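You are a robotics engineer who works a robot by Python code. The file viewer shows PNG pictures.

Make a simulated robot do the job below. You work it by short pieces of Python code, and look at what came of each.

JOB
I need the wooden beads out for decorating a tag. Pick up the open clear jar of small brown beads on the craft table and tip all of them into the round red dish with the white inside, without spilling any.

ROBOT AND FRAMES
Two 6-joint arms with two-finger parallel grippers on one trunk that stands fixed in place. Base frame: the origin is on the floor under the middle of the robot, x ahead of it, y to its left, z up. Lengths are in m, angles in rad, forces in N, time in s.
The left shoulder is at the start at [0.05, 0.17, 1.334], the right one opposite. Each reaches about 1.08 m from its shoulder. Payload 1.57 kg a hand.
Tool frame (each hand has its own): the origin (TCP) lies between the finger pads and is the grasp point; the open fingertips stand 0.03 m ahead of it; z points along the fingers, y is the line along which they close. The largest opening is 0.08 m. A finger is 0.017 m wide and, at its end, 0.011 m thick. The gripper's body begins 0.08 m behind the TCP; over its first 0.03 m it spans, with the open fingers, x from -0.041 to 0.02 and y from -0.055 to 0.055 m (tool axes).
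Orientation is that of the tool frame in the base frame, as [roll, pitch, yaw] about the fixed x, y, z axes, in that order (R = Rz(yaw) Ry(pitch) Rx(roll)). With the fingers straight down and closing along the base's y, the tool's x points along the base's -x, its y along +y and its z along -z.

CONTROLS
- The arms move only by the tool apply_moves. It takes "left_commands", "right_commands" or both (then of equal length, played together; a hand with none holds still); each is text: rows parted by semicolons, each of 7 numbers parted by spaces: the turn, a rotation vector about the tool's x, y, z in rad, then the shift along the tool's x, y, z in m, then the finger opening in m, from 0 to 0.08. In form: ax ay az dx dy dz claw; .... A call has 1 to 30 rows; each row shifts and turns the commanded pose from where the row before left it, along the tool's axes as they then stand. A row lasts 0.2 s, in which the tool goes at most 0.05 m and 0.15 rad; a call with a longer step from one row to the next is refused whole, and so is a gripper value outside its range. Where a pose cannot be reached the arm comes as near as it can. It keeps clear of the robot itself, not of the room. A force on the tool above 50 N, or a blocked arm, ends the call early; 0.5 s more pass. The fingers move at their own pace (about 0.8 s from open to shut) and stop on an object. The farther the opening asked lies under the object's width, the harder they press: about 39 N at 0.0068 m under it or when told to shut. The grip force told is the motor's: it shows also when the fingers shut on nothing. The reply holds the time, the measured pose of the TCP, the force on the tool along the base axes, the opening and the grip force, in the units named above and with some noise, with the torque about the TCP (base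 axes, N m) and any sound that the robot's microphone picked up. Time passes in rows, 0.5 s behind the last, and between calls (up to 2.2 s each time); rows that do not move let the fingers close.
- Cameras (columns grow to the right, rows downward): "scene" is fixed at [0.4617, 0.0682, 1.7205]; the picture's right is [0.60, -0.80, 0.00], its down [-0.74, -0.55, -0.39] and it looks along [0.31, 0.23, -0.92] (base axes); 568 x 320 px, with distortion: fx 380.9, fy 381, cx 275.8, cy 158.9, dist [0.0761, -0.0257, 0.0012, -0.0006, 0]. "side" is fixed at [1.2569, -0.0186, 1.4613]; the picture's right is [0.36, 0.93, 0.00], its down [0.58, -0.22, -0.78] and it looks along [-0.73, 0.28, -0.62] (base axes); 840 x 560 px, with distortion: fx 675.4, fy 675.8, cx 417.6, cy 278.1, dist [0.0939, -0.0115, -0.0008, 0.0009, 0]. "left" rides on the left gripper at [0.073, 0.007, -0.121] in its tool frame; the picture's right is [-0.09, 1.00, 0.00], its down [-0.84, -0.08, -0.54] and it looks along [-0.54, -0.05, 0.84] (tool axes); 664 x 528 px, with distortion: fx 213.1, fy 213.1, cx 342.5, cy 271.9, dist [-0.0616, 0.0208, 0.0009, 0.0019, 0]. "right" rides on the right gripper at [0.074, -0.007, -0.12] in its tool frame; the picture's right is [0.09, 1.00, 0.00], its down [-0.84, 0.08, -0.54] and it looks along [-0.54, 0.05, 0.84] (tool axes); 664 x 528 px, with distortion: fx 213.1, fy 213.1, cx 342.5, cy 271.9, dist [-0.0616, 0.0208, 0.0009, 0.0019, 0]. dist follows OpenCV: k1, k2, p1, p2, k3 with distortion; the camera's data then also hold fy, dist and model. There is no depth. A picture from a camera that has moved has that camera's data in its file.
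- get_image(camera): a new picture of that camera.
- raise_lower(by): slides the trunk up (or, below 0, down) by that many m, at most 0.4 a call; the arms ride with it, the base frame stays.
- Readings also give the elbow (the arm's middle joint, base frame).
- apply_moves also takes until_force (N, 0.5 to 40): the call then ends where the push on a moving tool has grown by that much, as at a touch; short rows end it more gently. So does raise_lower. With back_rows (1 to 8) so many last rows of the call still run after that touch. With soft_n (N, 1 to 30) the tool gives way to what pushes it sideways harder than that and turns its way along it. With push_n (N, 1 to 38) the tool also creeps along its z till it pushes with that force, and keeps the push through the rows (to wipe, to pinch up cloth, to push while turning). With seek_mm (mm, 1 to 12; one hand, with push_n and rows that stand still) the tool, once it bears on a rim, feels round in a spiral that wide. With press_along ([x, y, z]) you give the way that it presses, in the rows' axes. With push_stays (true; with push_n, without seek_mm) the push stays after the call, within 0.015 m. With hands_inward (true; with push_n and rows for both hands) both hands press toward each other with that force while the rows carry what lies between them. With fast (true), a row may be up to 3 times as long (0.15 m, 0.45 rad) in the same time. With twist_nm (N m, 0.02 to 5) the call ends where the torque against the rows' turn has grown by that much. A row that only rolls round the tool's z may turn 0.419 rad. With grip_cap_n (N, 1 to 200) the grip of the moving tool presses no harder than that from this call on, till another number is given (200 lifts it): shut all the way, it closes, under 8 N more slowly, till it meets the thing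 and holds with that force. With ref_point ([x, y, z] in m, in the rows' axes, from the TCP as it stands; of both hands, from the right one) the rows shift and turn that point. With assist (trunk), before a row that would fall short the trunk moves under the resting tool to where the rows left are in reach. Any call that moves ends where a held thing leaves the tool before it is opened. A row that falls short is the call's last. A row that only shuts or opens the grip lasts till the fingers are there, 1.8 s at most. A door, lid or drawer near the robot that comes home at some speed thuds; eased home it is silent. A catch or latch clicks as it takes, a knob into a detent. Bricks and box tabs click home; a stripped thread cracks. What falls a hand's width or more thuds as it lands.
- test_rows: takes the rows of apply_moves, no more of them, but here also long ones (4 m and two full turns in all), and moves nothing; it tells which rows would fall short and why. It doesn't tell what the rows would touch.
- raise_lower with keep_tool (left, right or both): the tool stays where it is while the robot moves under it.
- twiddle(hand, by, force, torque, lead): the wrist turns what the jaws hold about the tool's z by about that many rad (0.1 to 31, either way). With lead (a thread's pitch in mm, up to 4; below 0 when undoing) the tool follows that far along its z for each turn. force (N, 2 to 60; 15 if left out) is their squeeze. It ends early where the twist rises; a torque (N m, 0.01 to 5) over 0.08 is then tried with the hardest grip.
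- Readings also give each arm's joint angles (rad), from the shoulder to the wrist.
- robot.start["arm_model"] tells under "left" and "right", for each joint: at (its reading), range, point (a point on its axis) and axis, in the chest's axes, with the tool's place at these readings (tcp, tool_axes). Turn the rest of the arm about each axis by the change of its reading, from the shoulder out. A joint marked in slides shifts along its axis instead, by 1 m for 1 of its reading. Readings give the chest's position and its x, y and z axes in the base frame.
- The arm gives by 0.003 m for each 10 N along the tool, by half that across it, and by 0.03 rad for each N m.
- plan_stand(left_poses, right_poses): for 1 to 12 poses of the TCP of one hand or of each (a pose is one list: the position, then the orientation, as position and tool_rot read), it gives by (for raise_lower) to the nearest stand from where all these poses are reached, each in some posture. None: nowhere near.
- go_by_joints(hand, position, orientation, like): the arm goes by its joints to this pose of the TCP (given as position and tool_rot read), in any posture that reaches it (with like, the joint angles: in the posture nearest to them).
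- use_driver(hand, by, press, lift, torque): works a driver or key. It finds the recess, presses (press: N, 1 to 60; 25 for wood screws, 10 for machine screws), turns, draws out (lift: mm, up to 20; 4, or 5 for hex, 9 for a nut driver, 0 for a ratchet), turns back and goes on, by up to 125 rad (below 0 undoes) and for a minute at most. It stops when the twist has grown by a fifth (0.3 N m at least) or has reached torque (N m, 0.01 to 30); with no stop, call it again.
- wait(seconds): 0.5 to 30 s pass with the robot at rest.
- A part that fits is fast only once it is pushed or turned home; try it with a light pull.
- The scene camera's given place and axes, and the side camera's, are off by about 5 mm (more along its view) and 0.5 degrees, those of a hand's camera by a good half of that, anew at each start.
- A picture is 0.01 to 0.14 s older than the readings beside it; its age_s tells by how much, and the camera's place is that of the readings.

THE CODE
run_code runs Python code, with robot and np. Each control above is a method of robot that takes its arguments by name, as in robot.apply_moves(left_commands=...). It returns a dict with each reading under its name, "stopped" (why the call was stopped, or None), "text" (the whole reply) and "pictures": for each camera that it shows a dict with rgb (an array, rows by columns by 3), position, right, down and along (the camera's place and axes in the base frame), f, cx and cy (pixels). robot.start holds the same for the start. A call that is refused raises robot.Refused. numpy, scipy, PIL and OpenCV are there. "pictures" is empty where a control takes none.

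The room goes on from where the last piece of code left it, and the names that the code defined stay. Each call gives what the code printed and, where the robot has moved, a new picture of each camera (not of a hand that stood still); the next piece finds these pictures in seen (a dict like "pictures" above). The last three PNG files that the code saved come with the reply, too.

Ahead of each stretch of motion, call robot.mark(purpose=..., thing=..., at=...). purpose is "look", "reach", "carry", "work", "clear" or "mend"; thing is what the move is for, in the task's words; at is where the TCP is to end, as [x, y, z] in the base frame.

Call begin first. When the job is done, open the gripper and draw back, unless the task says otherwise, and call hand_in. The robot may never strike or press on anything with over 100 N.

Request:
begin()

```text
The code runs in /workdir/runs/start0.
clock: 0.0
left_position: [0.7941, 0.1702, 1.1128]
left_tool_rot: [-3.141, -0.002, -3.14]
left_ft_force: [0.4, 0.3, -0.7]
left_ft_torque: [0.0, -0.02, -0.02]
left_gripper_width: 0.0799
left_gripper_force: 0.1
left_joint angles: [0.0, 0.0, 0.147, 0.195, 0.0, -1.571, 0.0]
left_elbow: [0.69, 0.1689, 1.3354]
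right_position: [0.672, -0.0629, 1.1121]
right_tool_rot: [-3.141, 0.0, -3.14]
right_ft_force: [-0.4, 0.2, 0.5]
right_ft_torque: [-0.01, 0.05, -0.02]
right_gripper_width: 0.08
right_gripper_force: 0.0
right_joint angles: [-0.173, 0.0, 0.127, 0.101, 0.0, -1.571, 0.173]
right_elbow: [0.5708, -0.0788, 1.3331]
trunk travel left (down, up): [-0.839, 0.131]
chest position: [0.0029, -0.0004, 1.3324]
chest axes: [[1.0, 0.0, -0.0016], [0.0, 1.0, -0.0002], [0.0016, 0.0002, 1.0]]
at 0 s; pictures: scene, right, left, side
```

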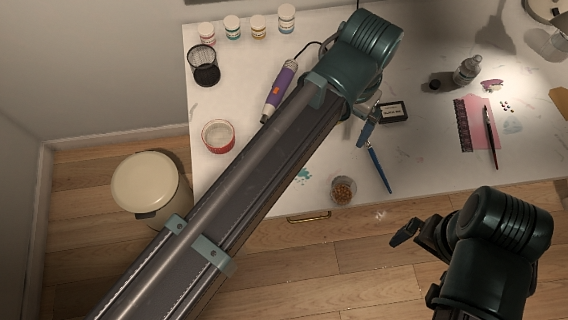

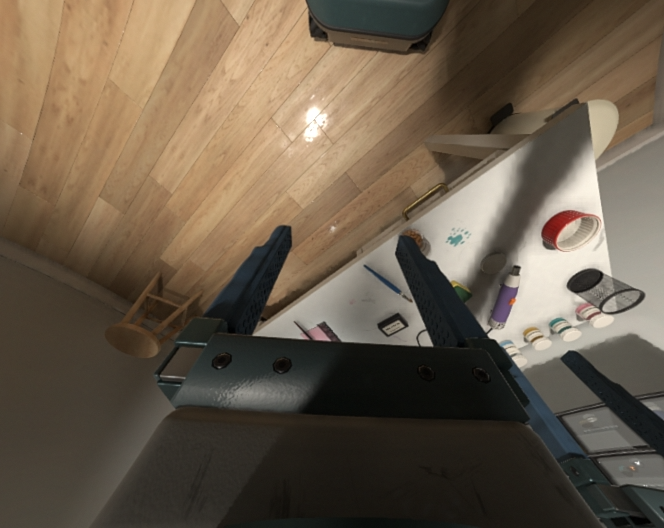

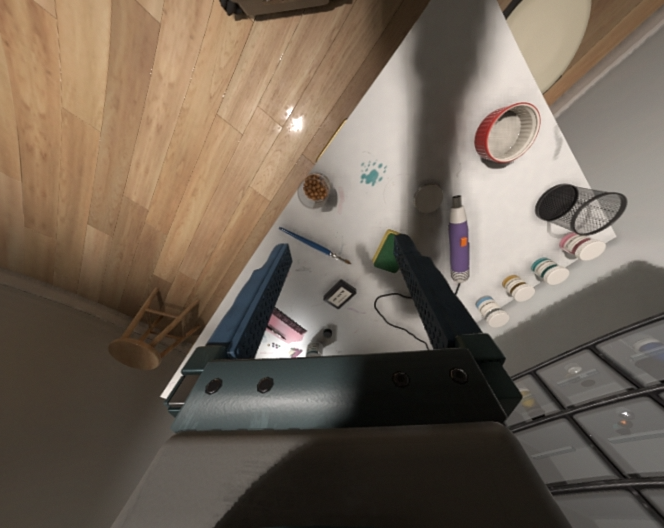

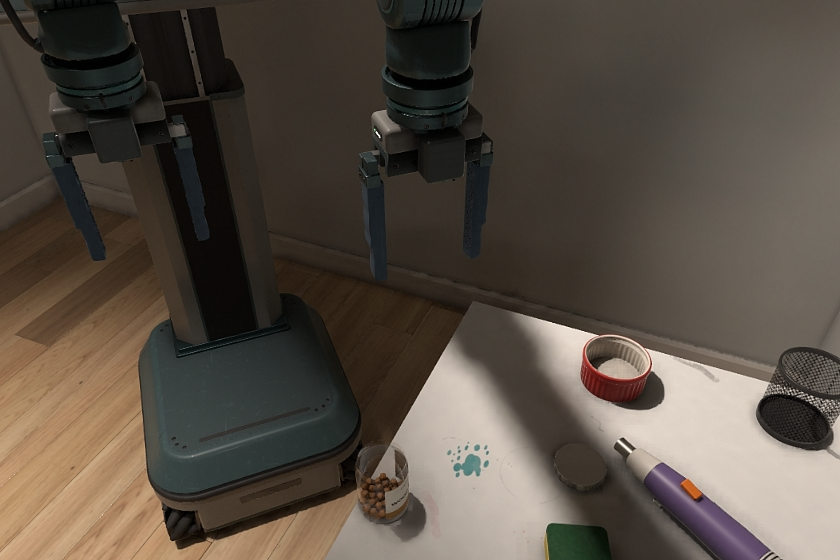

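```python
import json, cv2
from PIL import Image
S=robot.start
print(S.keys())
print(S['arm_model'])
P=S['pictures']
for k,v in P.items():
    print(k,{a:b for a,b in v.items() if a!='rgb'})
def crop(p,box,s,name):
    im=Image.fromarray(p['rgb']).crop(box)
    im=im.resize((im.width*s,im.height*s),Image.BICUBIC); im.save(name)
crop(P['side'],(330,420,450,550),8,'a.png')
crop(P['side'],(560,315,680,425),8,'b.png')
crop(P['scene'],(190,100,380,225),6,'c.png')
```

```text
dict_keys(['stopped', 'text', 'clock', 'left_position', 'left_tool_rot', 'left_ft_force', 'left_ft_torque', 'left_gripper_width', 'left_gripper_force', 'left_joint angles', 'left_elbow', 'right_position', 'right_tool_rot', 'right_ft_force', 'right_ft_torque', 'right_gripper_width', 'right_gripper_force', 'right_joint angles', 'right_elbow', 'trunk travel left (down, up)', 'chest position', 'chest axes', 'pictures', 'arm_model'])
{'left': {'at': [0.0, 0.0, 0.14626, 0.19548, 0.0, -1.57027, 0.0], 'range': [[-1.8675, 1.8675], [0.0, 0.0], [0.0, 0.24435], [0.0, 0.24435], [-2.86234, 2.86234], [-2.00713, 2.00713], [-3.00197, 3.00197]], 'point': [[0.048, 0.1698, -0.1092], [0.0479, 0.1698, 0.0008], [0.4741, 0.1698, 0.0015], [0.6896, 0.1698, 0.0019], [0.6896, 0.1698, 0.0019], [0.7896, 0.1698, 0.002], [0.7897, 0.1698, -0.063]], 'axis': [[-0.0016, -0.0002, 1.0], [0.0, 0.0, 0.0], [1.0, 0.0, 0.0016], [1.0, 0.0, 0.0016], [-1.0, 0.0, -0.0016], [0.0, -1.0, -0.0002], [-0.0022, -0.0002, 1.0]], 'slides': [False, False, True, True, False, False, False], 'tcp': [0.7901, 0.1698, -0.218], 'tool_axes': [[-1.0, 0.0, -0.0022], [0.0, 1.0, 0.0002], [0.0022, 0.0002, -1.0]]}, 'right': {'at': [-0.17279, 0.00017, 0.12776, 0.10193, 0.00017, -1.56992, 0.17244], 'range': [[-1.8675, 1.8675], [0.0, 0.0], [0.0, 0.24435], [0.0, 0.24435], [-2.86234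, 2.86234], [-2.00713, 2.00713], [-3.00197, 3.00197]], 'point': [[0.048, -0.1702, -0.1092], [0.0479, -0.1702, 0.0008], [0.4495, -0.1002, 0.0014], [0.5697, -0.0792, 0.0016], [0.5697, -0.0792, 0.0016], [0.6682, -0.062, 0.0018], [0.6683, -0.062, -0.0632]], 'axis': [[0.0016, 0.0002, -1.0], [0.0, 0.0, 0.0], [0.9851, 0.1718, 0.0016], [0.9851, 0.1718, 0.0016], [0.9851, 0.1718, 0.0016], [0.1718, -0.9851, 0.0], [0.0024, 0.0005, -1.0]], 'slides': [False, False, True, True, False, False, False], 'tcp': [0.6687, -0.0619, -0.2182], 'tool_axes': [[-1.0, -0.0003, -0.0024], [-0.0003, 1.0, 0.0005], [0.0024, 0.0005, -1.0]]}}
scene {'position': array([0.4617, 0.0682, 1.7205]), 'right': array([ 0.5984, -0.8012,  0.    ]), 'down': array([-0.7373, -0.5507, -0.3913]), 'along': array([ 0.3135,  0.2341, -0.9203]), 'f': 380.9, 'cx': 275.8, 'cy': 158.9, 'fy': 381.0, 'dist': array([ 0.0761, -0.0257,  0.0012, -0.0006,  0.    ]), 'model': 'radial', 'age_s': 0.035}
right {'position': array([ 0.5981, -0.0695,  1.2311]), 'right': array([-0.0924,  0.9957,  0.001 ]), 'down': array([0.8382, 0.0772, 0.5398]), 'along': array([ 0.5374,  0.0508, -0.8418]), 'f': 213.1, 'cx': 342.5, 'cy': 271.9, 'fy': 213.1, 'dist': array([-0.0616,  0.0208,  0.0009,  0.0019,  0.    ]), 'model': 'radial', 'age_s': 0.047}
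left {'position': array([0.7216, 0.177 , 1.2331]), 'right': array([ 9.160e-02,  9.957e-01, -1.000e-04]), 'down': array([ 0.8373, -0.077 ,  0.5413]), 'along': array([ 0.5391, -0.0496, -0.8407]), 'f': 213.1, 'cx': 342.5, 'cy': 271.9, 'fy': 213.1, 'dist': array([-0.0616,  0.0208,  0.0009,  0.0019,  0.    ]), 'model': 'radial', 'age_s': 0.036}
side {'position': array([ 1.2569, -0.0186,  1.4613]), 'right': array([0.3579, 0.9337, 0.    ]), 'down': array([ 0.5807, -0.2226, -0.7831]), 'along': array([-0.7312,  0.2803, -0.6219]), 'f': 675.4, 'cx': 417.6, 'cy': 278.1, 'fy': 675.8, 'dist': array([ 0.0939, -0.0115, -0.0008,  0.0009,  0.    ]), 'model': 'radial', 'age_s': 0.024}
at 0 s; pictures: a.png, b.png, c.png
```

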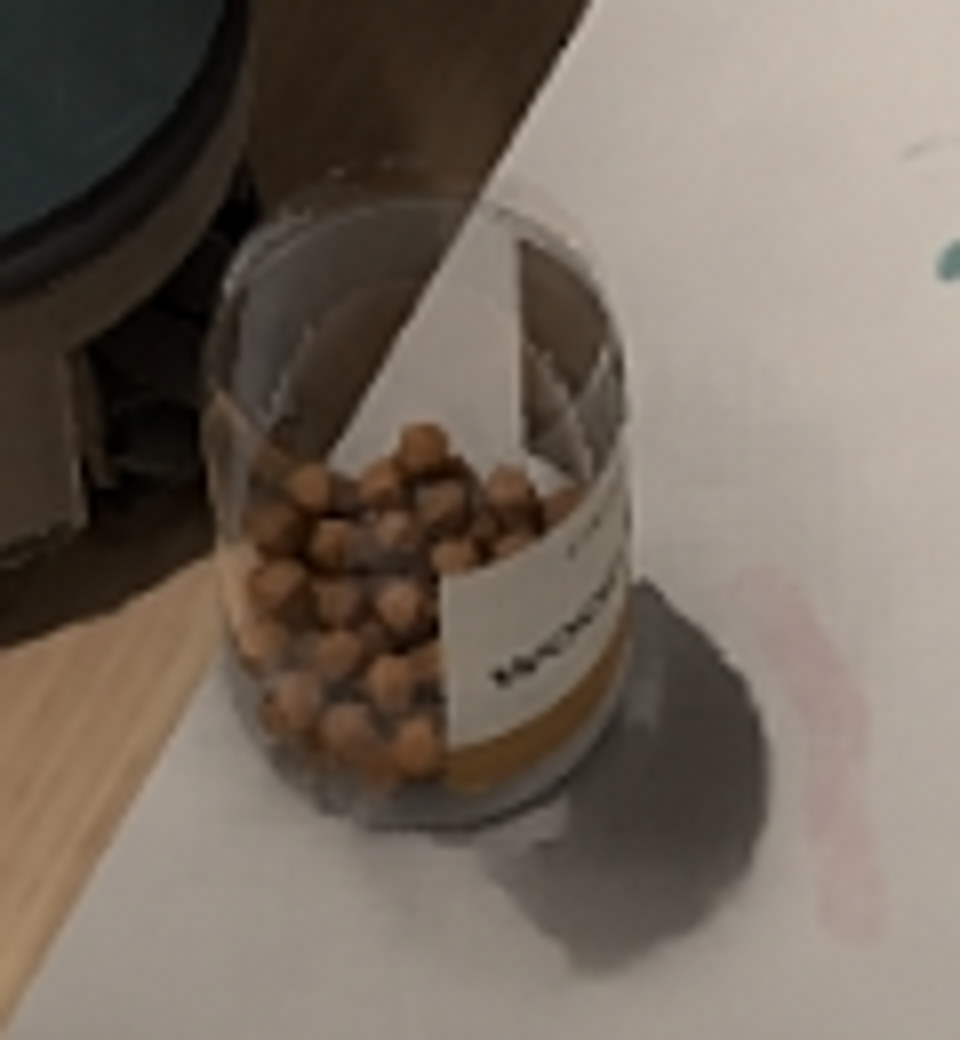

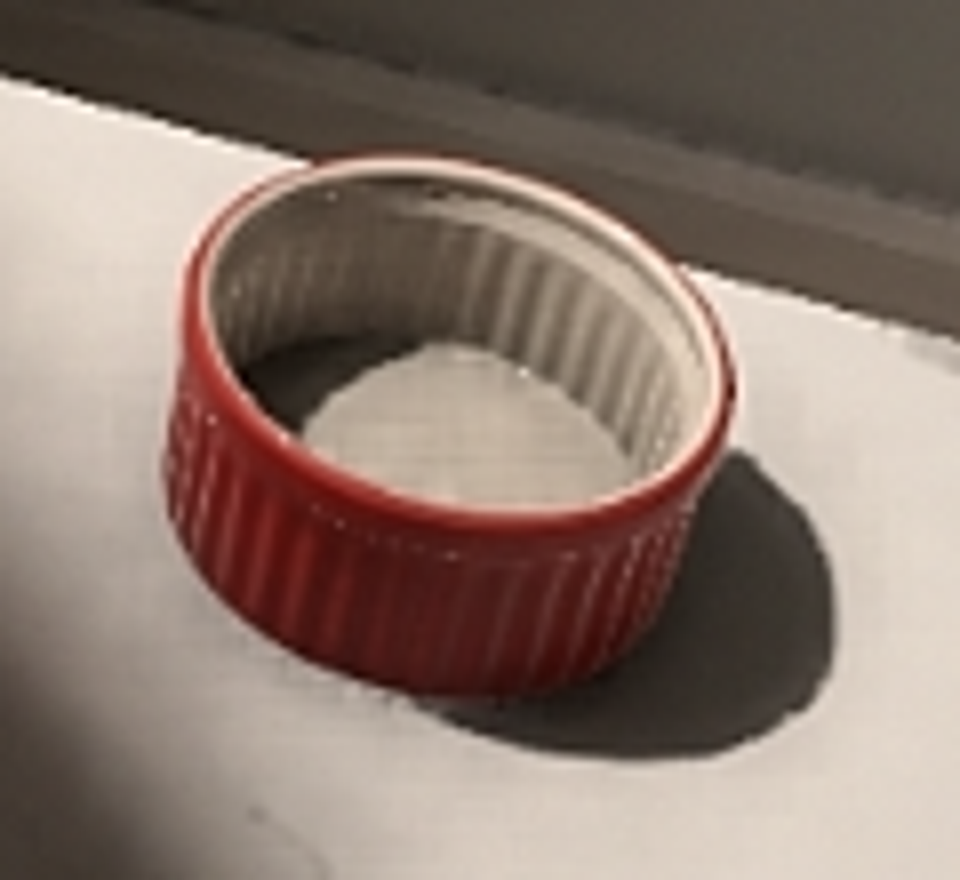

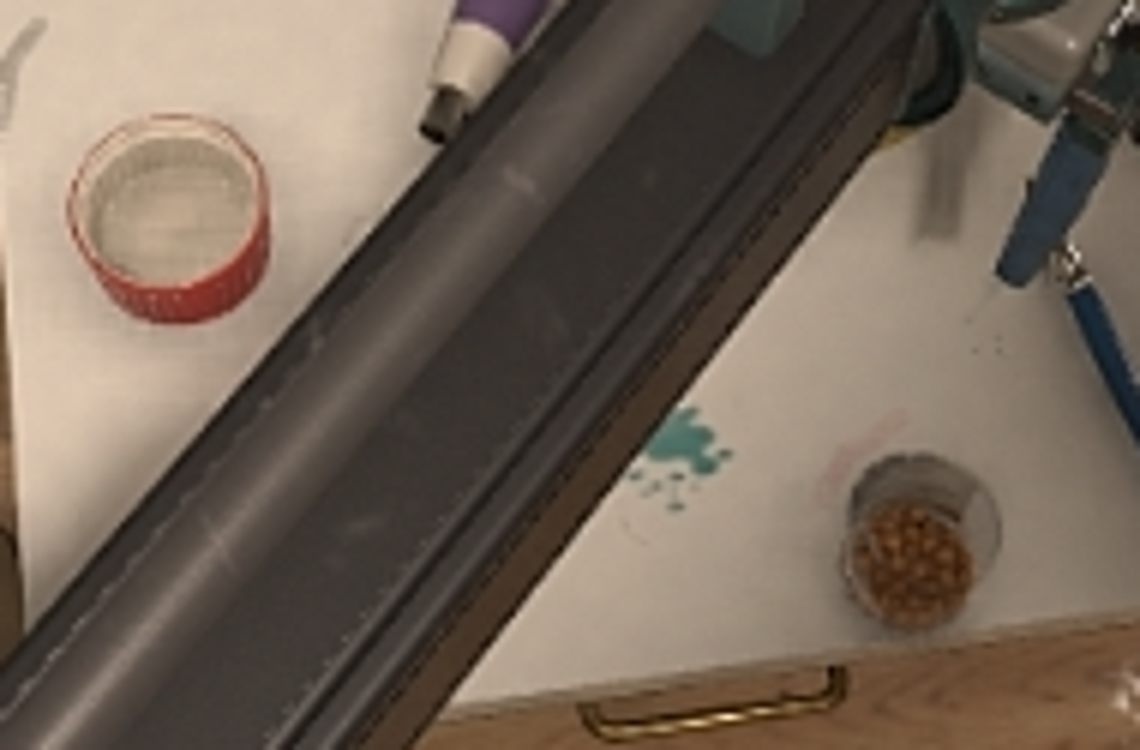

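```python
def Kd(p): return np.array([[p['f'],0,p['cx']],[0,p['fy'],p['cy']],[0,0,1]]),np.array(p['dist'],float)
def Rc(p): return np.stack([p['right'],p['down'],p['along']],1)
def ray(p,u,v):
    K,d=Kd(p); x=cv2.undistortPointsIter(np.array([[[u,v]]],float),K,d,None,None,(3,100,1e-9))[0,0]
    r=Rc(p)@np.array([x[0],x[1],1]); return np.array(p['position']),r/np.linalg.norm(r)
def proj(p,X):
    K,d=Kd(p); X=np.atleast_2d(X); c=(X-p['position'])@Rc(p)
    return cv2.projectPoints(c.reshape(-1,1,3),np.zeros(3),np.zeros(3),K,d)[0].reshape(-1,2)
def onz(p,u,v,z):
    o,r=ray(p,u,v); return o+r*(z-o[2])/r[2]
def tri(obs):
    A=np.zeros((3,3));b=np.zeros(3)
    for p,u,v in obs:
        o,r=ray(p,u,v); M=np.eye(3)-np.outer(r,r); A+=M;b+=M@o
    X=np.linalg.solve(A,b)
    return X,[np.round(proj(p,X)[0]-[u,v],1) for p,u,v in obs]
np.set_printoptions(precision=4,suppress=True)
crop(P['left'],(280,140,400,230),9,'a.png')
crop(P['left'],(410,80,560,230),7,'b.png')
crop(P['right'],(390,180,620,300),5,'c.png')
```

```text
at 0 s; pictures: a.png, b.png, c.png
```

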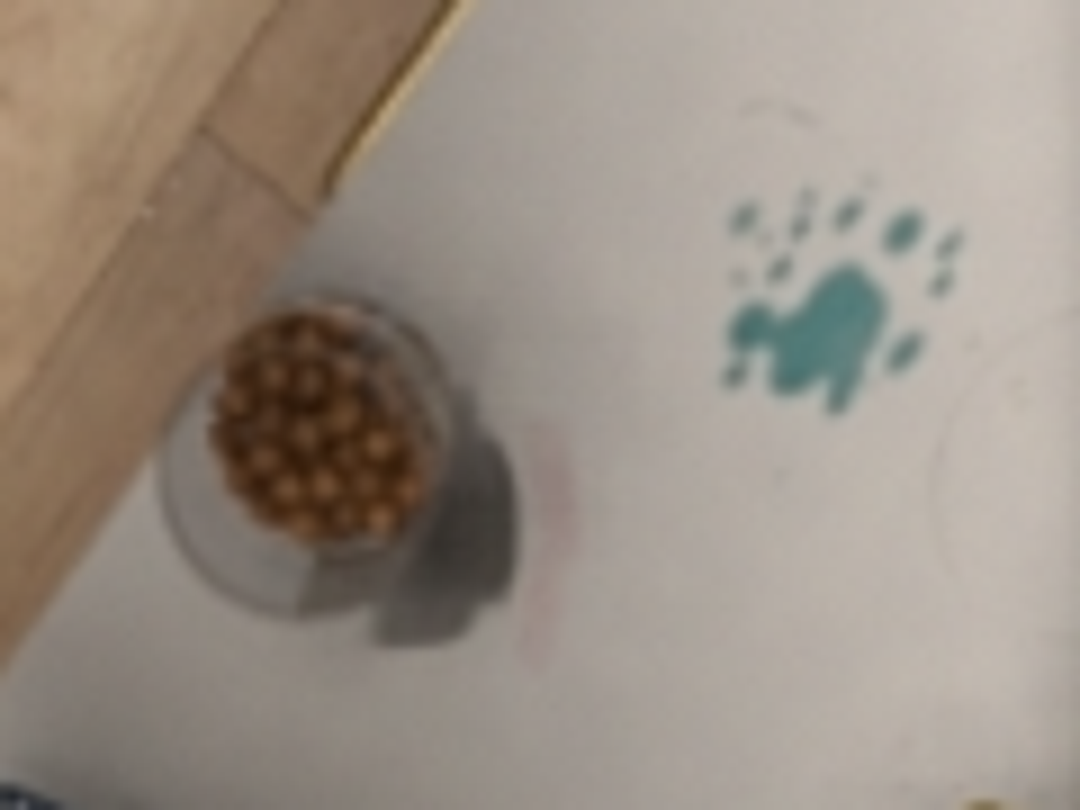

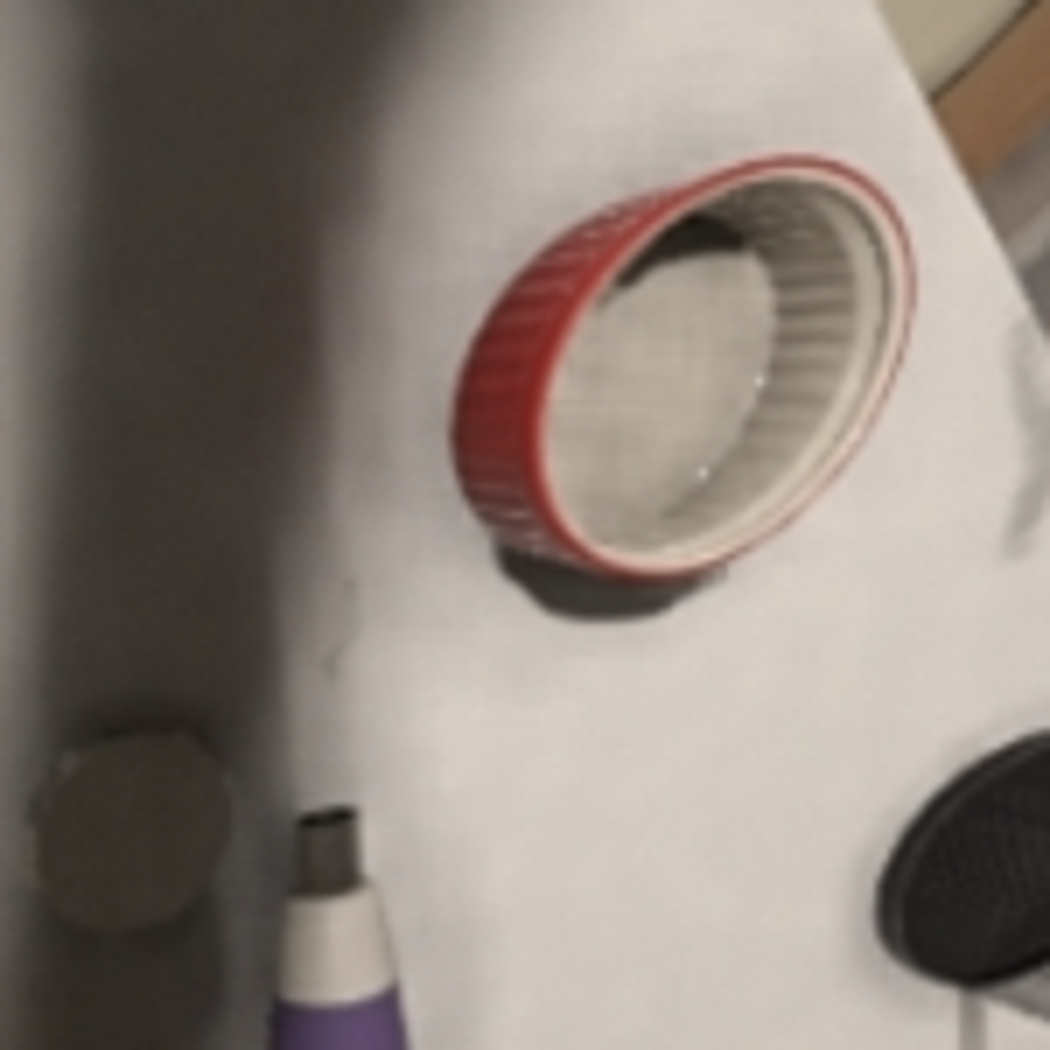

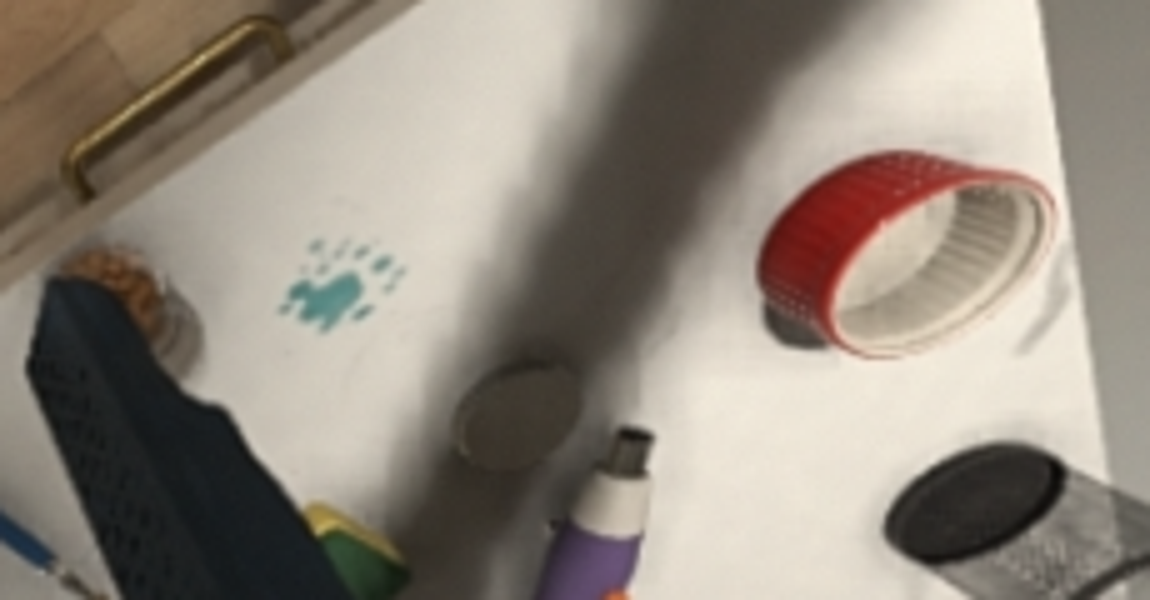

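```python
def C(box,s,x,y): return (box[0]+x/s-0.5, box[1]+y/s-0.5)
def teal(p,box):
    a=p['rgb'][box[1]:box[3],box[0]:box[2]].astype(float)
    m=((a[...,1]-a[...,0])>15).astype(np.uint8)
    n,l,st,c=cv2.connectedComponentsWithStats(m,connectivity=4); i=1+np.argmax(st[1:,4])
    return (p,c[i][0]+box[0],c[i][1]+box[1])
o=[teal(P['side'],(440,430,500,490)),teal(P['left'],(350,150,400,200)),teal(P['right'],(440,220,480,255))]
print([x[1:] for x in o]); print(tri(o))
for i,j in [(0,1),(0,2),(1,2)]: print(tri([o[i],o[j]]))
# dish rim centre
bs=(560,315);bl=(410,80);br=(390,180);bc=(190,100)
o=[(P['side'],*C(bs,8,463,340)),(P['left'],*C(bl,7,725,365)),(P['right'],*C(br,5,943,268)),(P['scene'],*C(bc,6,168,202))]
print(tri(o))
# table corners
print(tri([(P['side'],473,301),(P['right'],587,103)]))
print(tri([(P['scene'],182,25),(P['left'],618,235)]))
for k in ['scene','side','left']:
    Image.fromarray(P[k]['rgb']).resize((P[k]['rgb'].shape[1]*2,P[k]['rgb'].shape[0]*2),Image.BICUBIC).save(k+'2.png')
```

```text
[(np.float64(469.0526315789474), np.float64(465.2049861495845)), (np.float64(370.3333333333333), np.float64(176.74)), (np.float64(454.92233009708735), np.float64(239.33009708737865))]
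(array([0.7922, 0.23  , 0.7451]), [array([0.9, 0.5]), array([ 0.2, -3.4]), array([-1.2,  2.2])])
(array([0.7972, 0.2273, 0.7541]), [array([ 1. , -0.1]), array([-0.5, -0.1])])
(array([0.7877, 0.232 , 0.7408]), [array([ 0.7, -0.7]), array([-0.6, -0. ])])
(array([0.7942, 0.2325, 0.7389]), [array([ 1.1, -2.9]), array([-1.6,  2. ])])
(array([0.7339, 0.4755, 0.7965]), [array([ 0.3, -0.9]), array([-0.3, -1.2]), array([-3.1,  4.6]), array([-2.2,  2.3])])
(array([0.4996, 0.3703, 0.7437]), [array([ 0.7, -1.2]), array([-2. ,  0.6])])
(array([0.9751, 0.8206, 0.7685]), [array([-0.2,  0.4]), array([-0. ,  0.5])])
at 0 s; pictures: scene2.png, side2.png, left2.png
```

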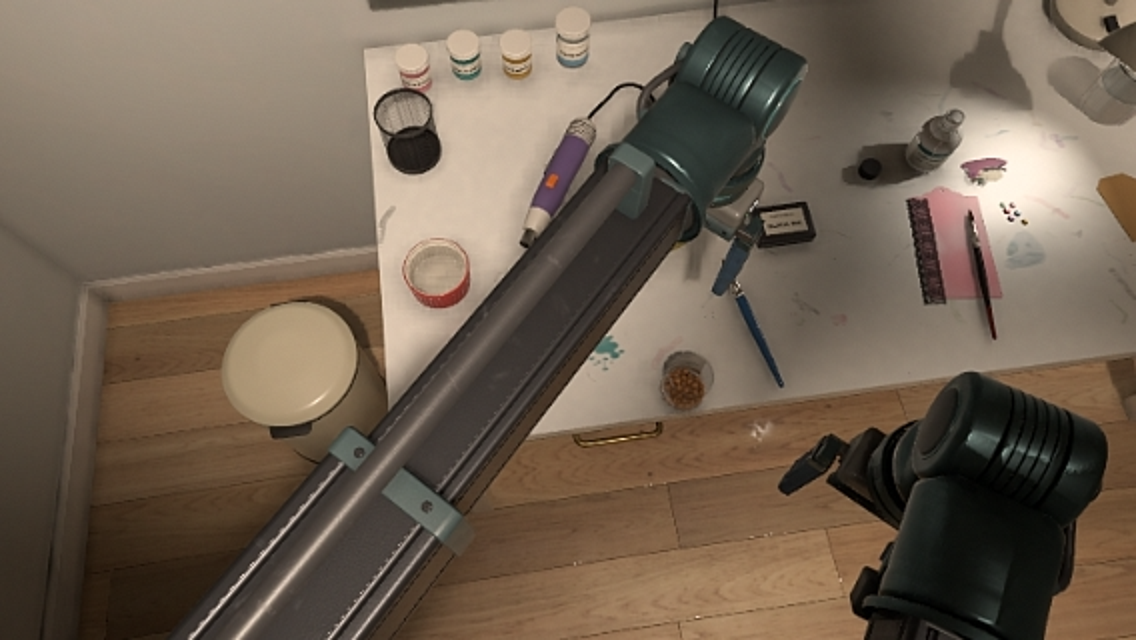

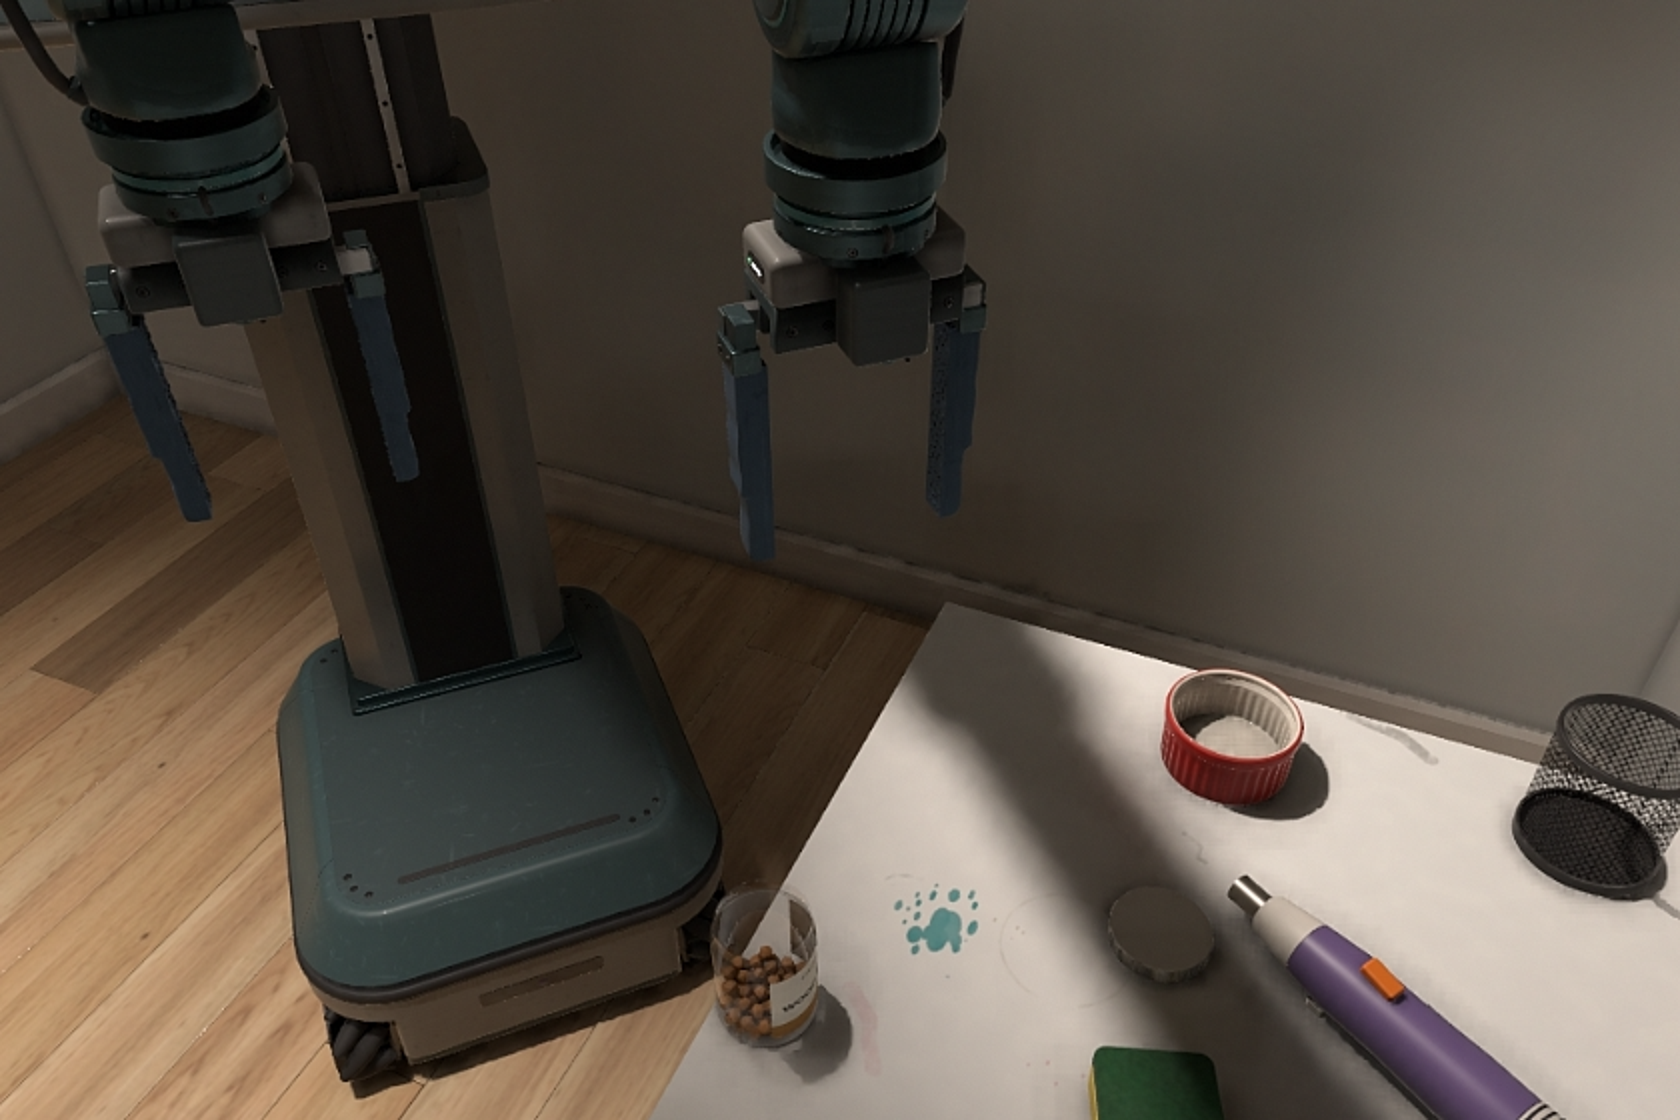

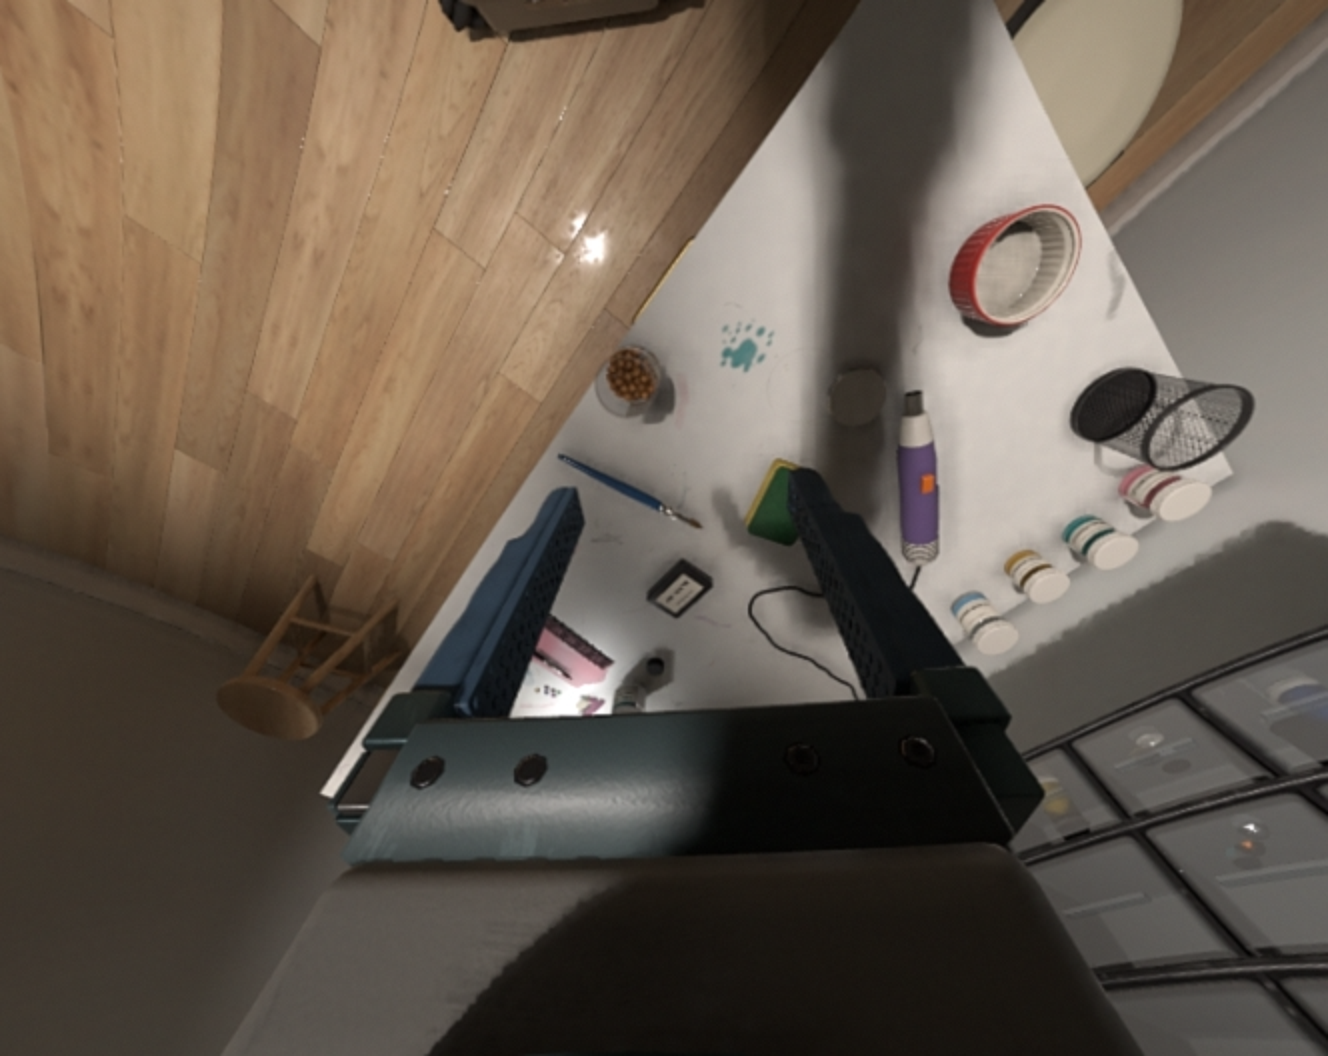

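```python
def avg(cam,n=6):
    ims=[robot.get_image(camera=cam)['pictures'][cam] for _ in range(n)]
    p=dict(ims[-1]); p['rgb']=np.mean([i['rgb'].astype(float) for i in ims],0).round().astype(np.uint8)
    for k in ['position','right','down','along']: p[k]=np.mean([i[k] for i in ims],0)
    return p
A0={k:avg(k) for k in ['scene','side','left','right']}
def rect(p,z,xr=(0.4,1.3),yr=(-0.3,0.9),res=0.001):
    xs=np.arange(xr[1],xr[0],-res); ys=np.arange(yr[1],yr[0],-res)
    X,Y=np.meshgrid(xs,ys,indexing='ij'); pts=np.stack([X.ravel(),Y.ravel(),np.full(X.size,z)],1)
    c=(pts-p['position'])@Rc(p); x=c[:,0]/c[:,2];y=c[:,1]/c[:,2]; r2=x*x+y*y; k1,k2,p1,p2,_=p['dist']
    f=1+k1*r2+k2*r2*r2; u=(x*f+2*p1*x*y+p2*(r2+2*x*x))*p['f']+p['cx']; v=(y*f+p1*(r2+2*y*y)+2*p2*x*y)*p['fy']+p['cy']
    u[c[:,2]<=0]=-1
    return cv2.remap(p['rgb'],u.reshape(X.shape).astype(np.float32),v.reshape(X.shape).astype(np.float32),cv2.INTER_CUBIC)
def grid(im,xr=(0.4,1.3),yr=(-0.3,0.9),res=0.001,st=0.1):
    im=im.copy()
    for x in np.arange(np.ceil(xr[0]/st)*st,xr[1],st):
        r=int(round((xr[1]-x)/res)); cv2.line(im,(0,r),(im.shape[1],r),(0,255,255),1); cv2.putText(im,'x%.2f'%x,(2,r-2),0,0.5,(255,255,0),1)
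    for y in np.arange(np.ceil(yr[0]/st)*st,yr[1],st):
        c=int(round((yr[1]-y)/res)); cv2.line(im,(c,0),(c,im.shape[0]),(0,255,255),1); cv2.putText(im,'y%.2f'%y,(c+2,14),0,0.5,(255,255,0),1)
    return im
for k in ['scene','left','side']:
    Image.fromarray(grid(rect(A0[k],0.75))).save(k+'_r.png')
print(A0['left']['position'],A0['left']['along'],A0['right']['position'],A0['right']['along'])
```

```text
[0.7216 0.177  1.2331] [ 0.5391 -0.0496 -0.8407] [ 0.5981 -0.0695  1.2311] [ 0.5374  0.0508 -0.8418]
at 0 s; pictures: scene_r.png, left_r.png, side_r.png
```

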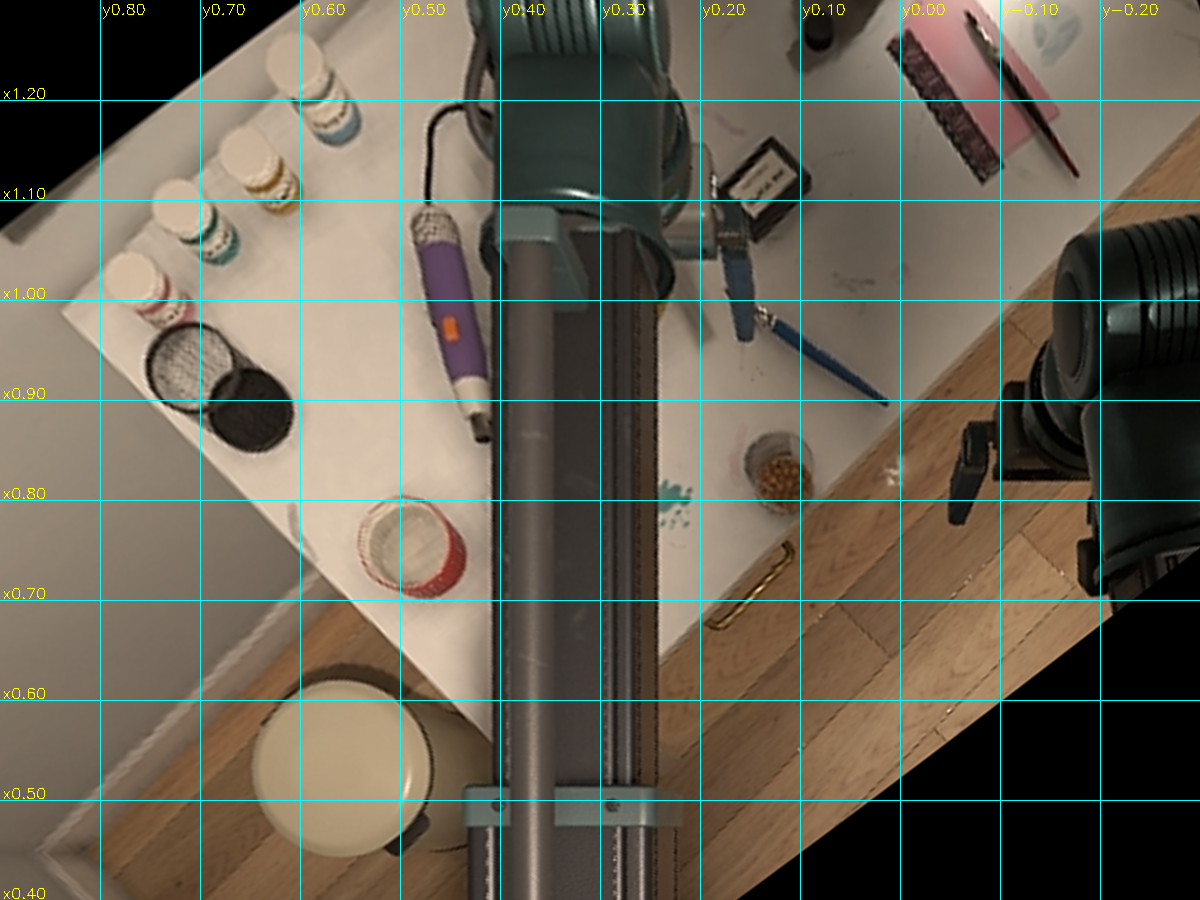

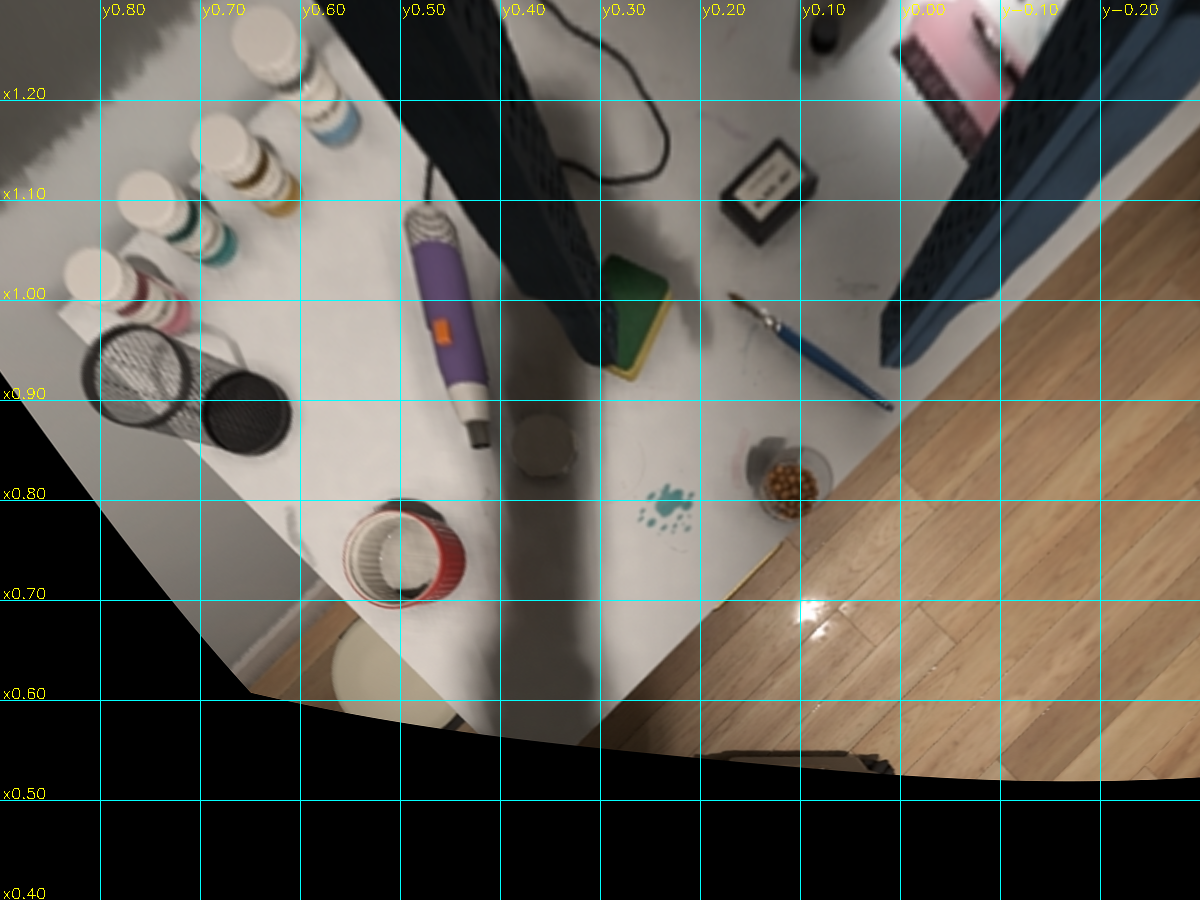

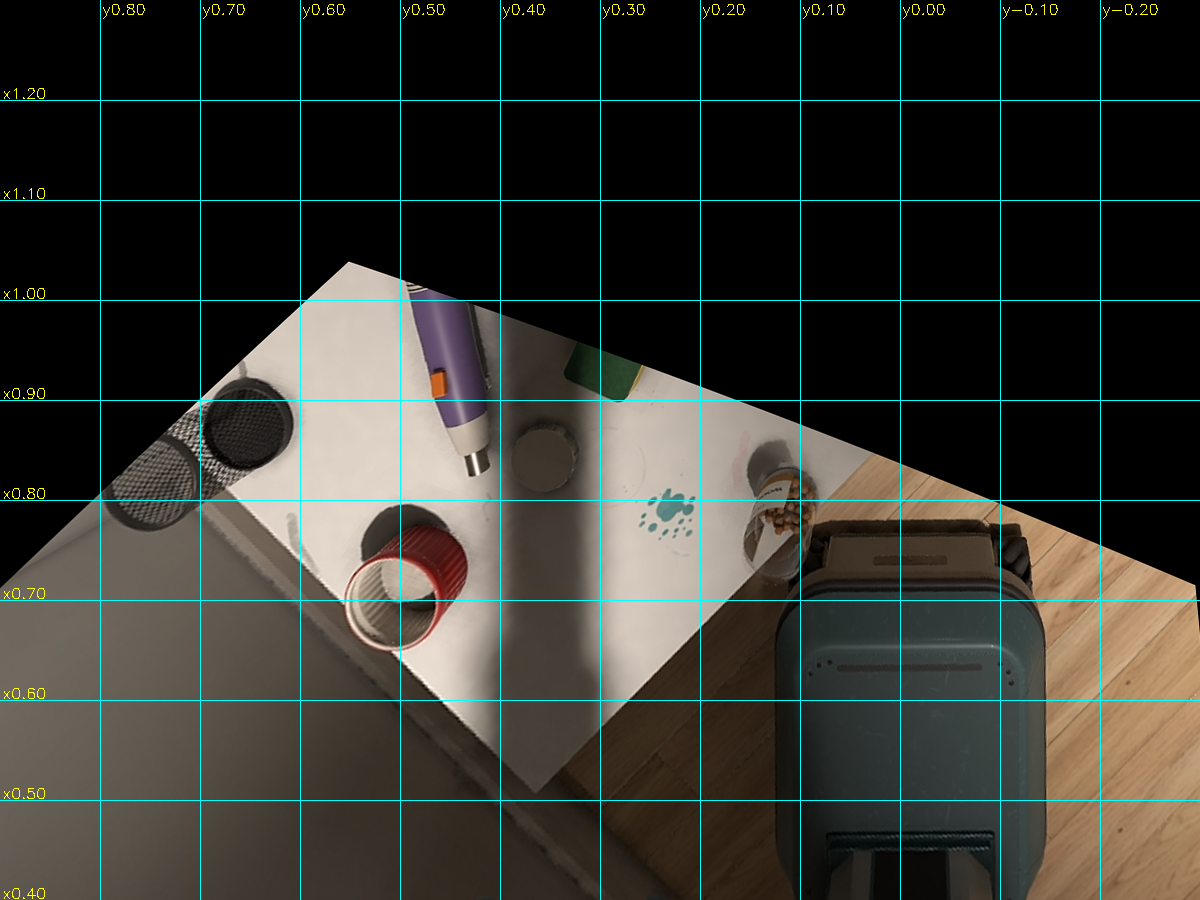

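```python
for rows in ["0 0 0 0 0 0.02 0.08","0 0 0 0 0 0.05 0.08","0 0 0 0 0 0.1 0.08","0 0 0 0 0 0.25 0.08","0 -1.1 0 0 0 0 0.08"]:
    r=robot.test_rows(left_commands=rows); print(rows,'->',r['text'],'\n')
r=robot.test_rows(left_commands="0 0 0 0 0 0.25 0.08",right_commands="0 0 0 0 0 0.25 0.08"); print(r)
def crop(p,box,s,name,g=1.0):
    a=p['rgb'][box[1]:box[3],box[0]:box[2]]
    a=cv2.resize(a,None,fx=s,fy=s,interpolation=cv2.INTER_CUBIC)
    a=(255*(a/255.)**g).astype(np.uint8)
    if name: Image.fromarray(a).save(name)
    return a
crop(A0['side'],(340,430,430,535),11,'a.png',0.7);
crop(A0['scene'],(320,165,370,215),20,'b.png',0.7);
crop(A0['left'],(290,162,345,217),18,'c.png',0.7);
```

```text
0 0 0 0 0 0.02 0.08 -> left hand would fall short: row 1 (row 1: the arm can't take that pose from this posture; short by 0.02 m and 0.0 rad; no clear posture reaches the last pose from here; with assist the robot looks for a place from which the rows are in reach) 

0 0 0 0 0 0.05 0.08 -> left hand would fall short: row 1 (row 1: the arm can't take that pose from this posture; short by 0.049 m and 0.0 rad; the last pose is in reach with the trunk moved by -0.05 m; with assist the robot looks for a place from which the rows are in reach) 

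0 0 0 0 0 0.1 0.08 -> left hand would fall short: row 1 (row 1: the arm can't take that pose from this posture; short by 0.099 m and 0.0 rad; the last pose is in reach with the trunk moved by -0.1 m; with assist the robot looks for a place from which the rows are in reach) 

0 0 0 0 0 0.25 0.08 -> left hand would fall short: row 1 (row 1: the arm can't take that pose from this posture; short by 0.249 m and 0.0 rad; the last pose is in reach with the trunk moved by -0.25 m; with assist the robot looks for a place from which the rows are in reach) 

0 -1.1 0 0 0 0 0.08 -> left hand would fall short: row 1 (row 1: the arm can't take that pose from this posture; short by 0.002 m and 0.96 rad; no clear posture reaches the last pose from here; with assist the robot looks for a place from which the rows are in reach) 

{'stopped': None, 'text': "left hand would fall short: row 1 (row 1: the arm can't take that pose from this posture; short by 0.249 m and 0.0 rad; the last pose is in reach with the trunk moved by -0.25 m; with assist the robot looks for a place from which the rows are in reach)\nright hand would fall short: row 1 (row 1: the arm can't take that pose from this posture; short by 0.249 m and 0.0 rad; the last pose is in reach with the trunk moved by -0.25 m; with assist the robot looks for a place from which the rows are in reach)", 'left hand would fall short': "row 1 (row 1: the arm can't take that pose from this posture; short by 0.249 m and 0.0 rad; the last pose is in reach with the trunk moved by -0.25 m; with assist the robot looks for a place from which the rows are in reach)", 'right hand would fall short': "row 1 (row 1: the arm can't take that pose from this posture; short by 0.249 m and 0.0 rad; the last pose is in reach with the trunk moved by -0.25 m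; with assist the robot looks for a place from which the rows are in reach)", 'pictures': {}}
at 0 s; pictures: scene, side, a.png, b.png, c.png
```

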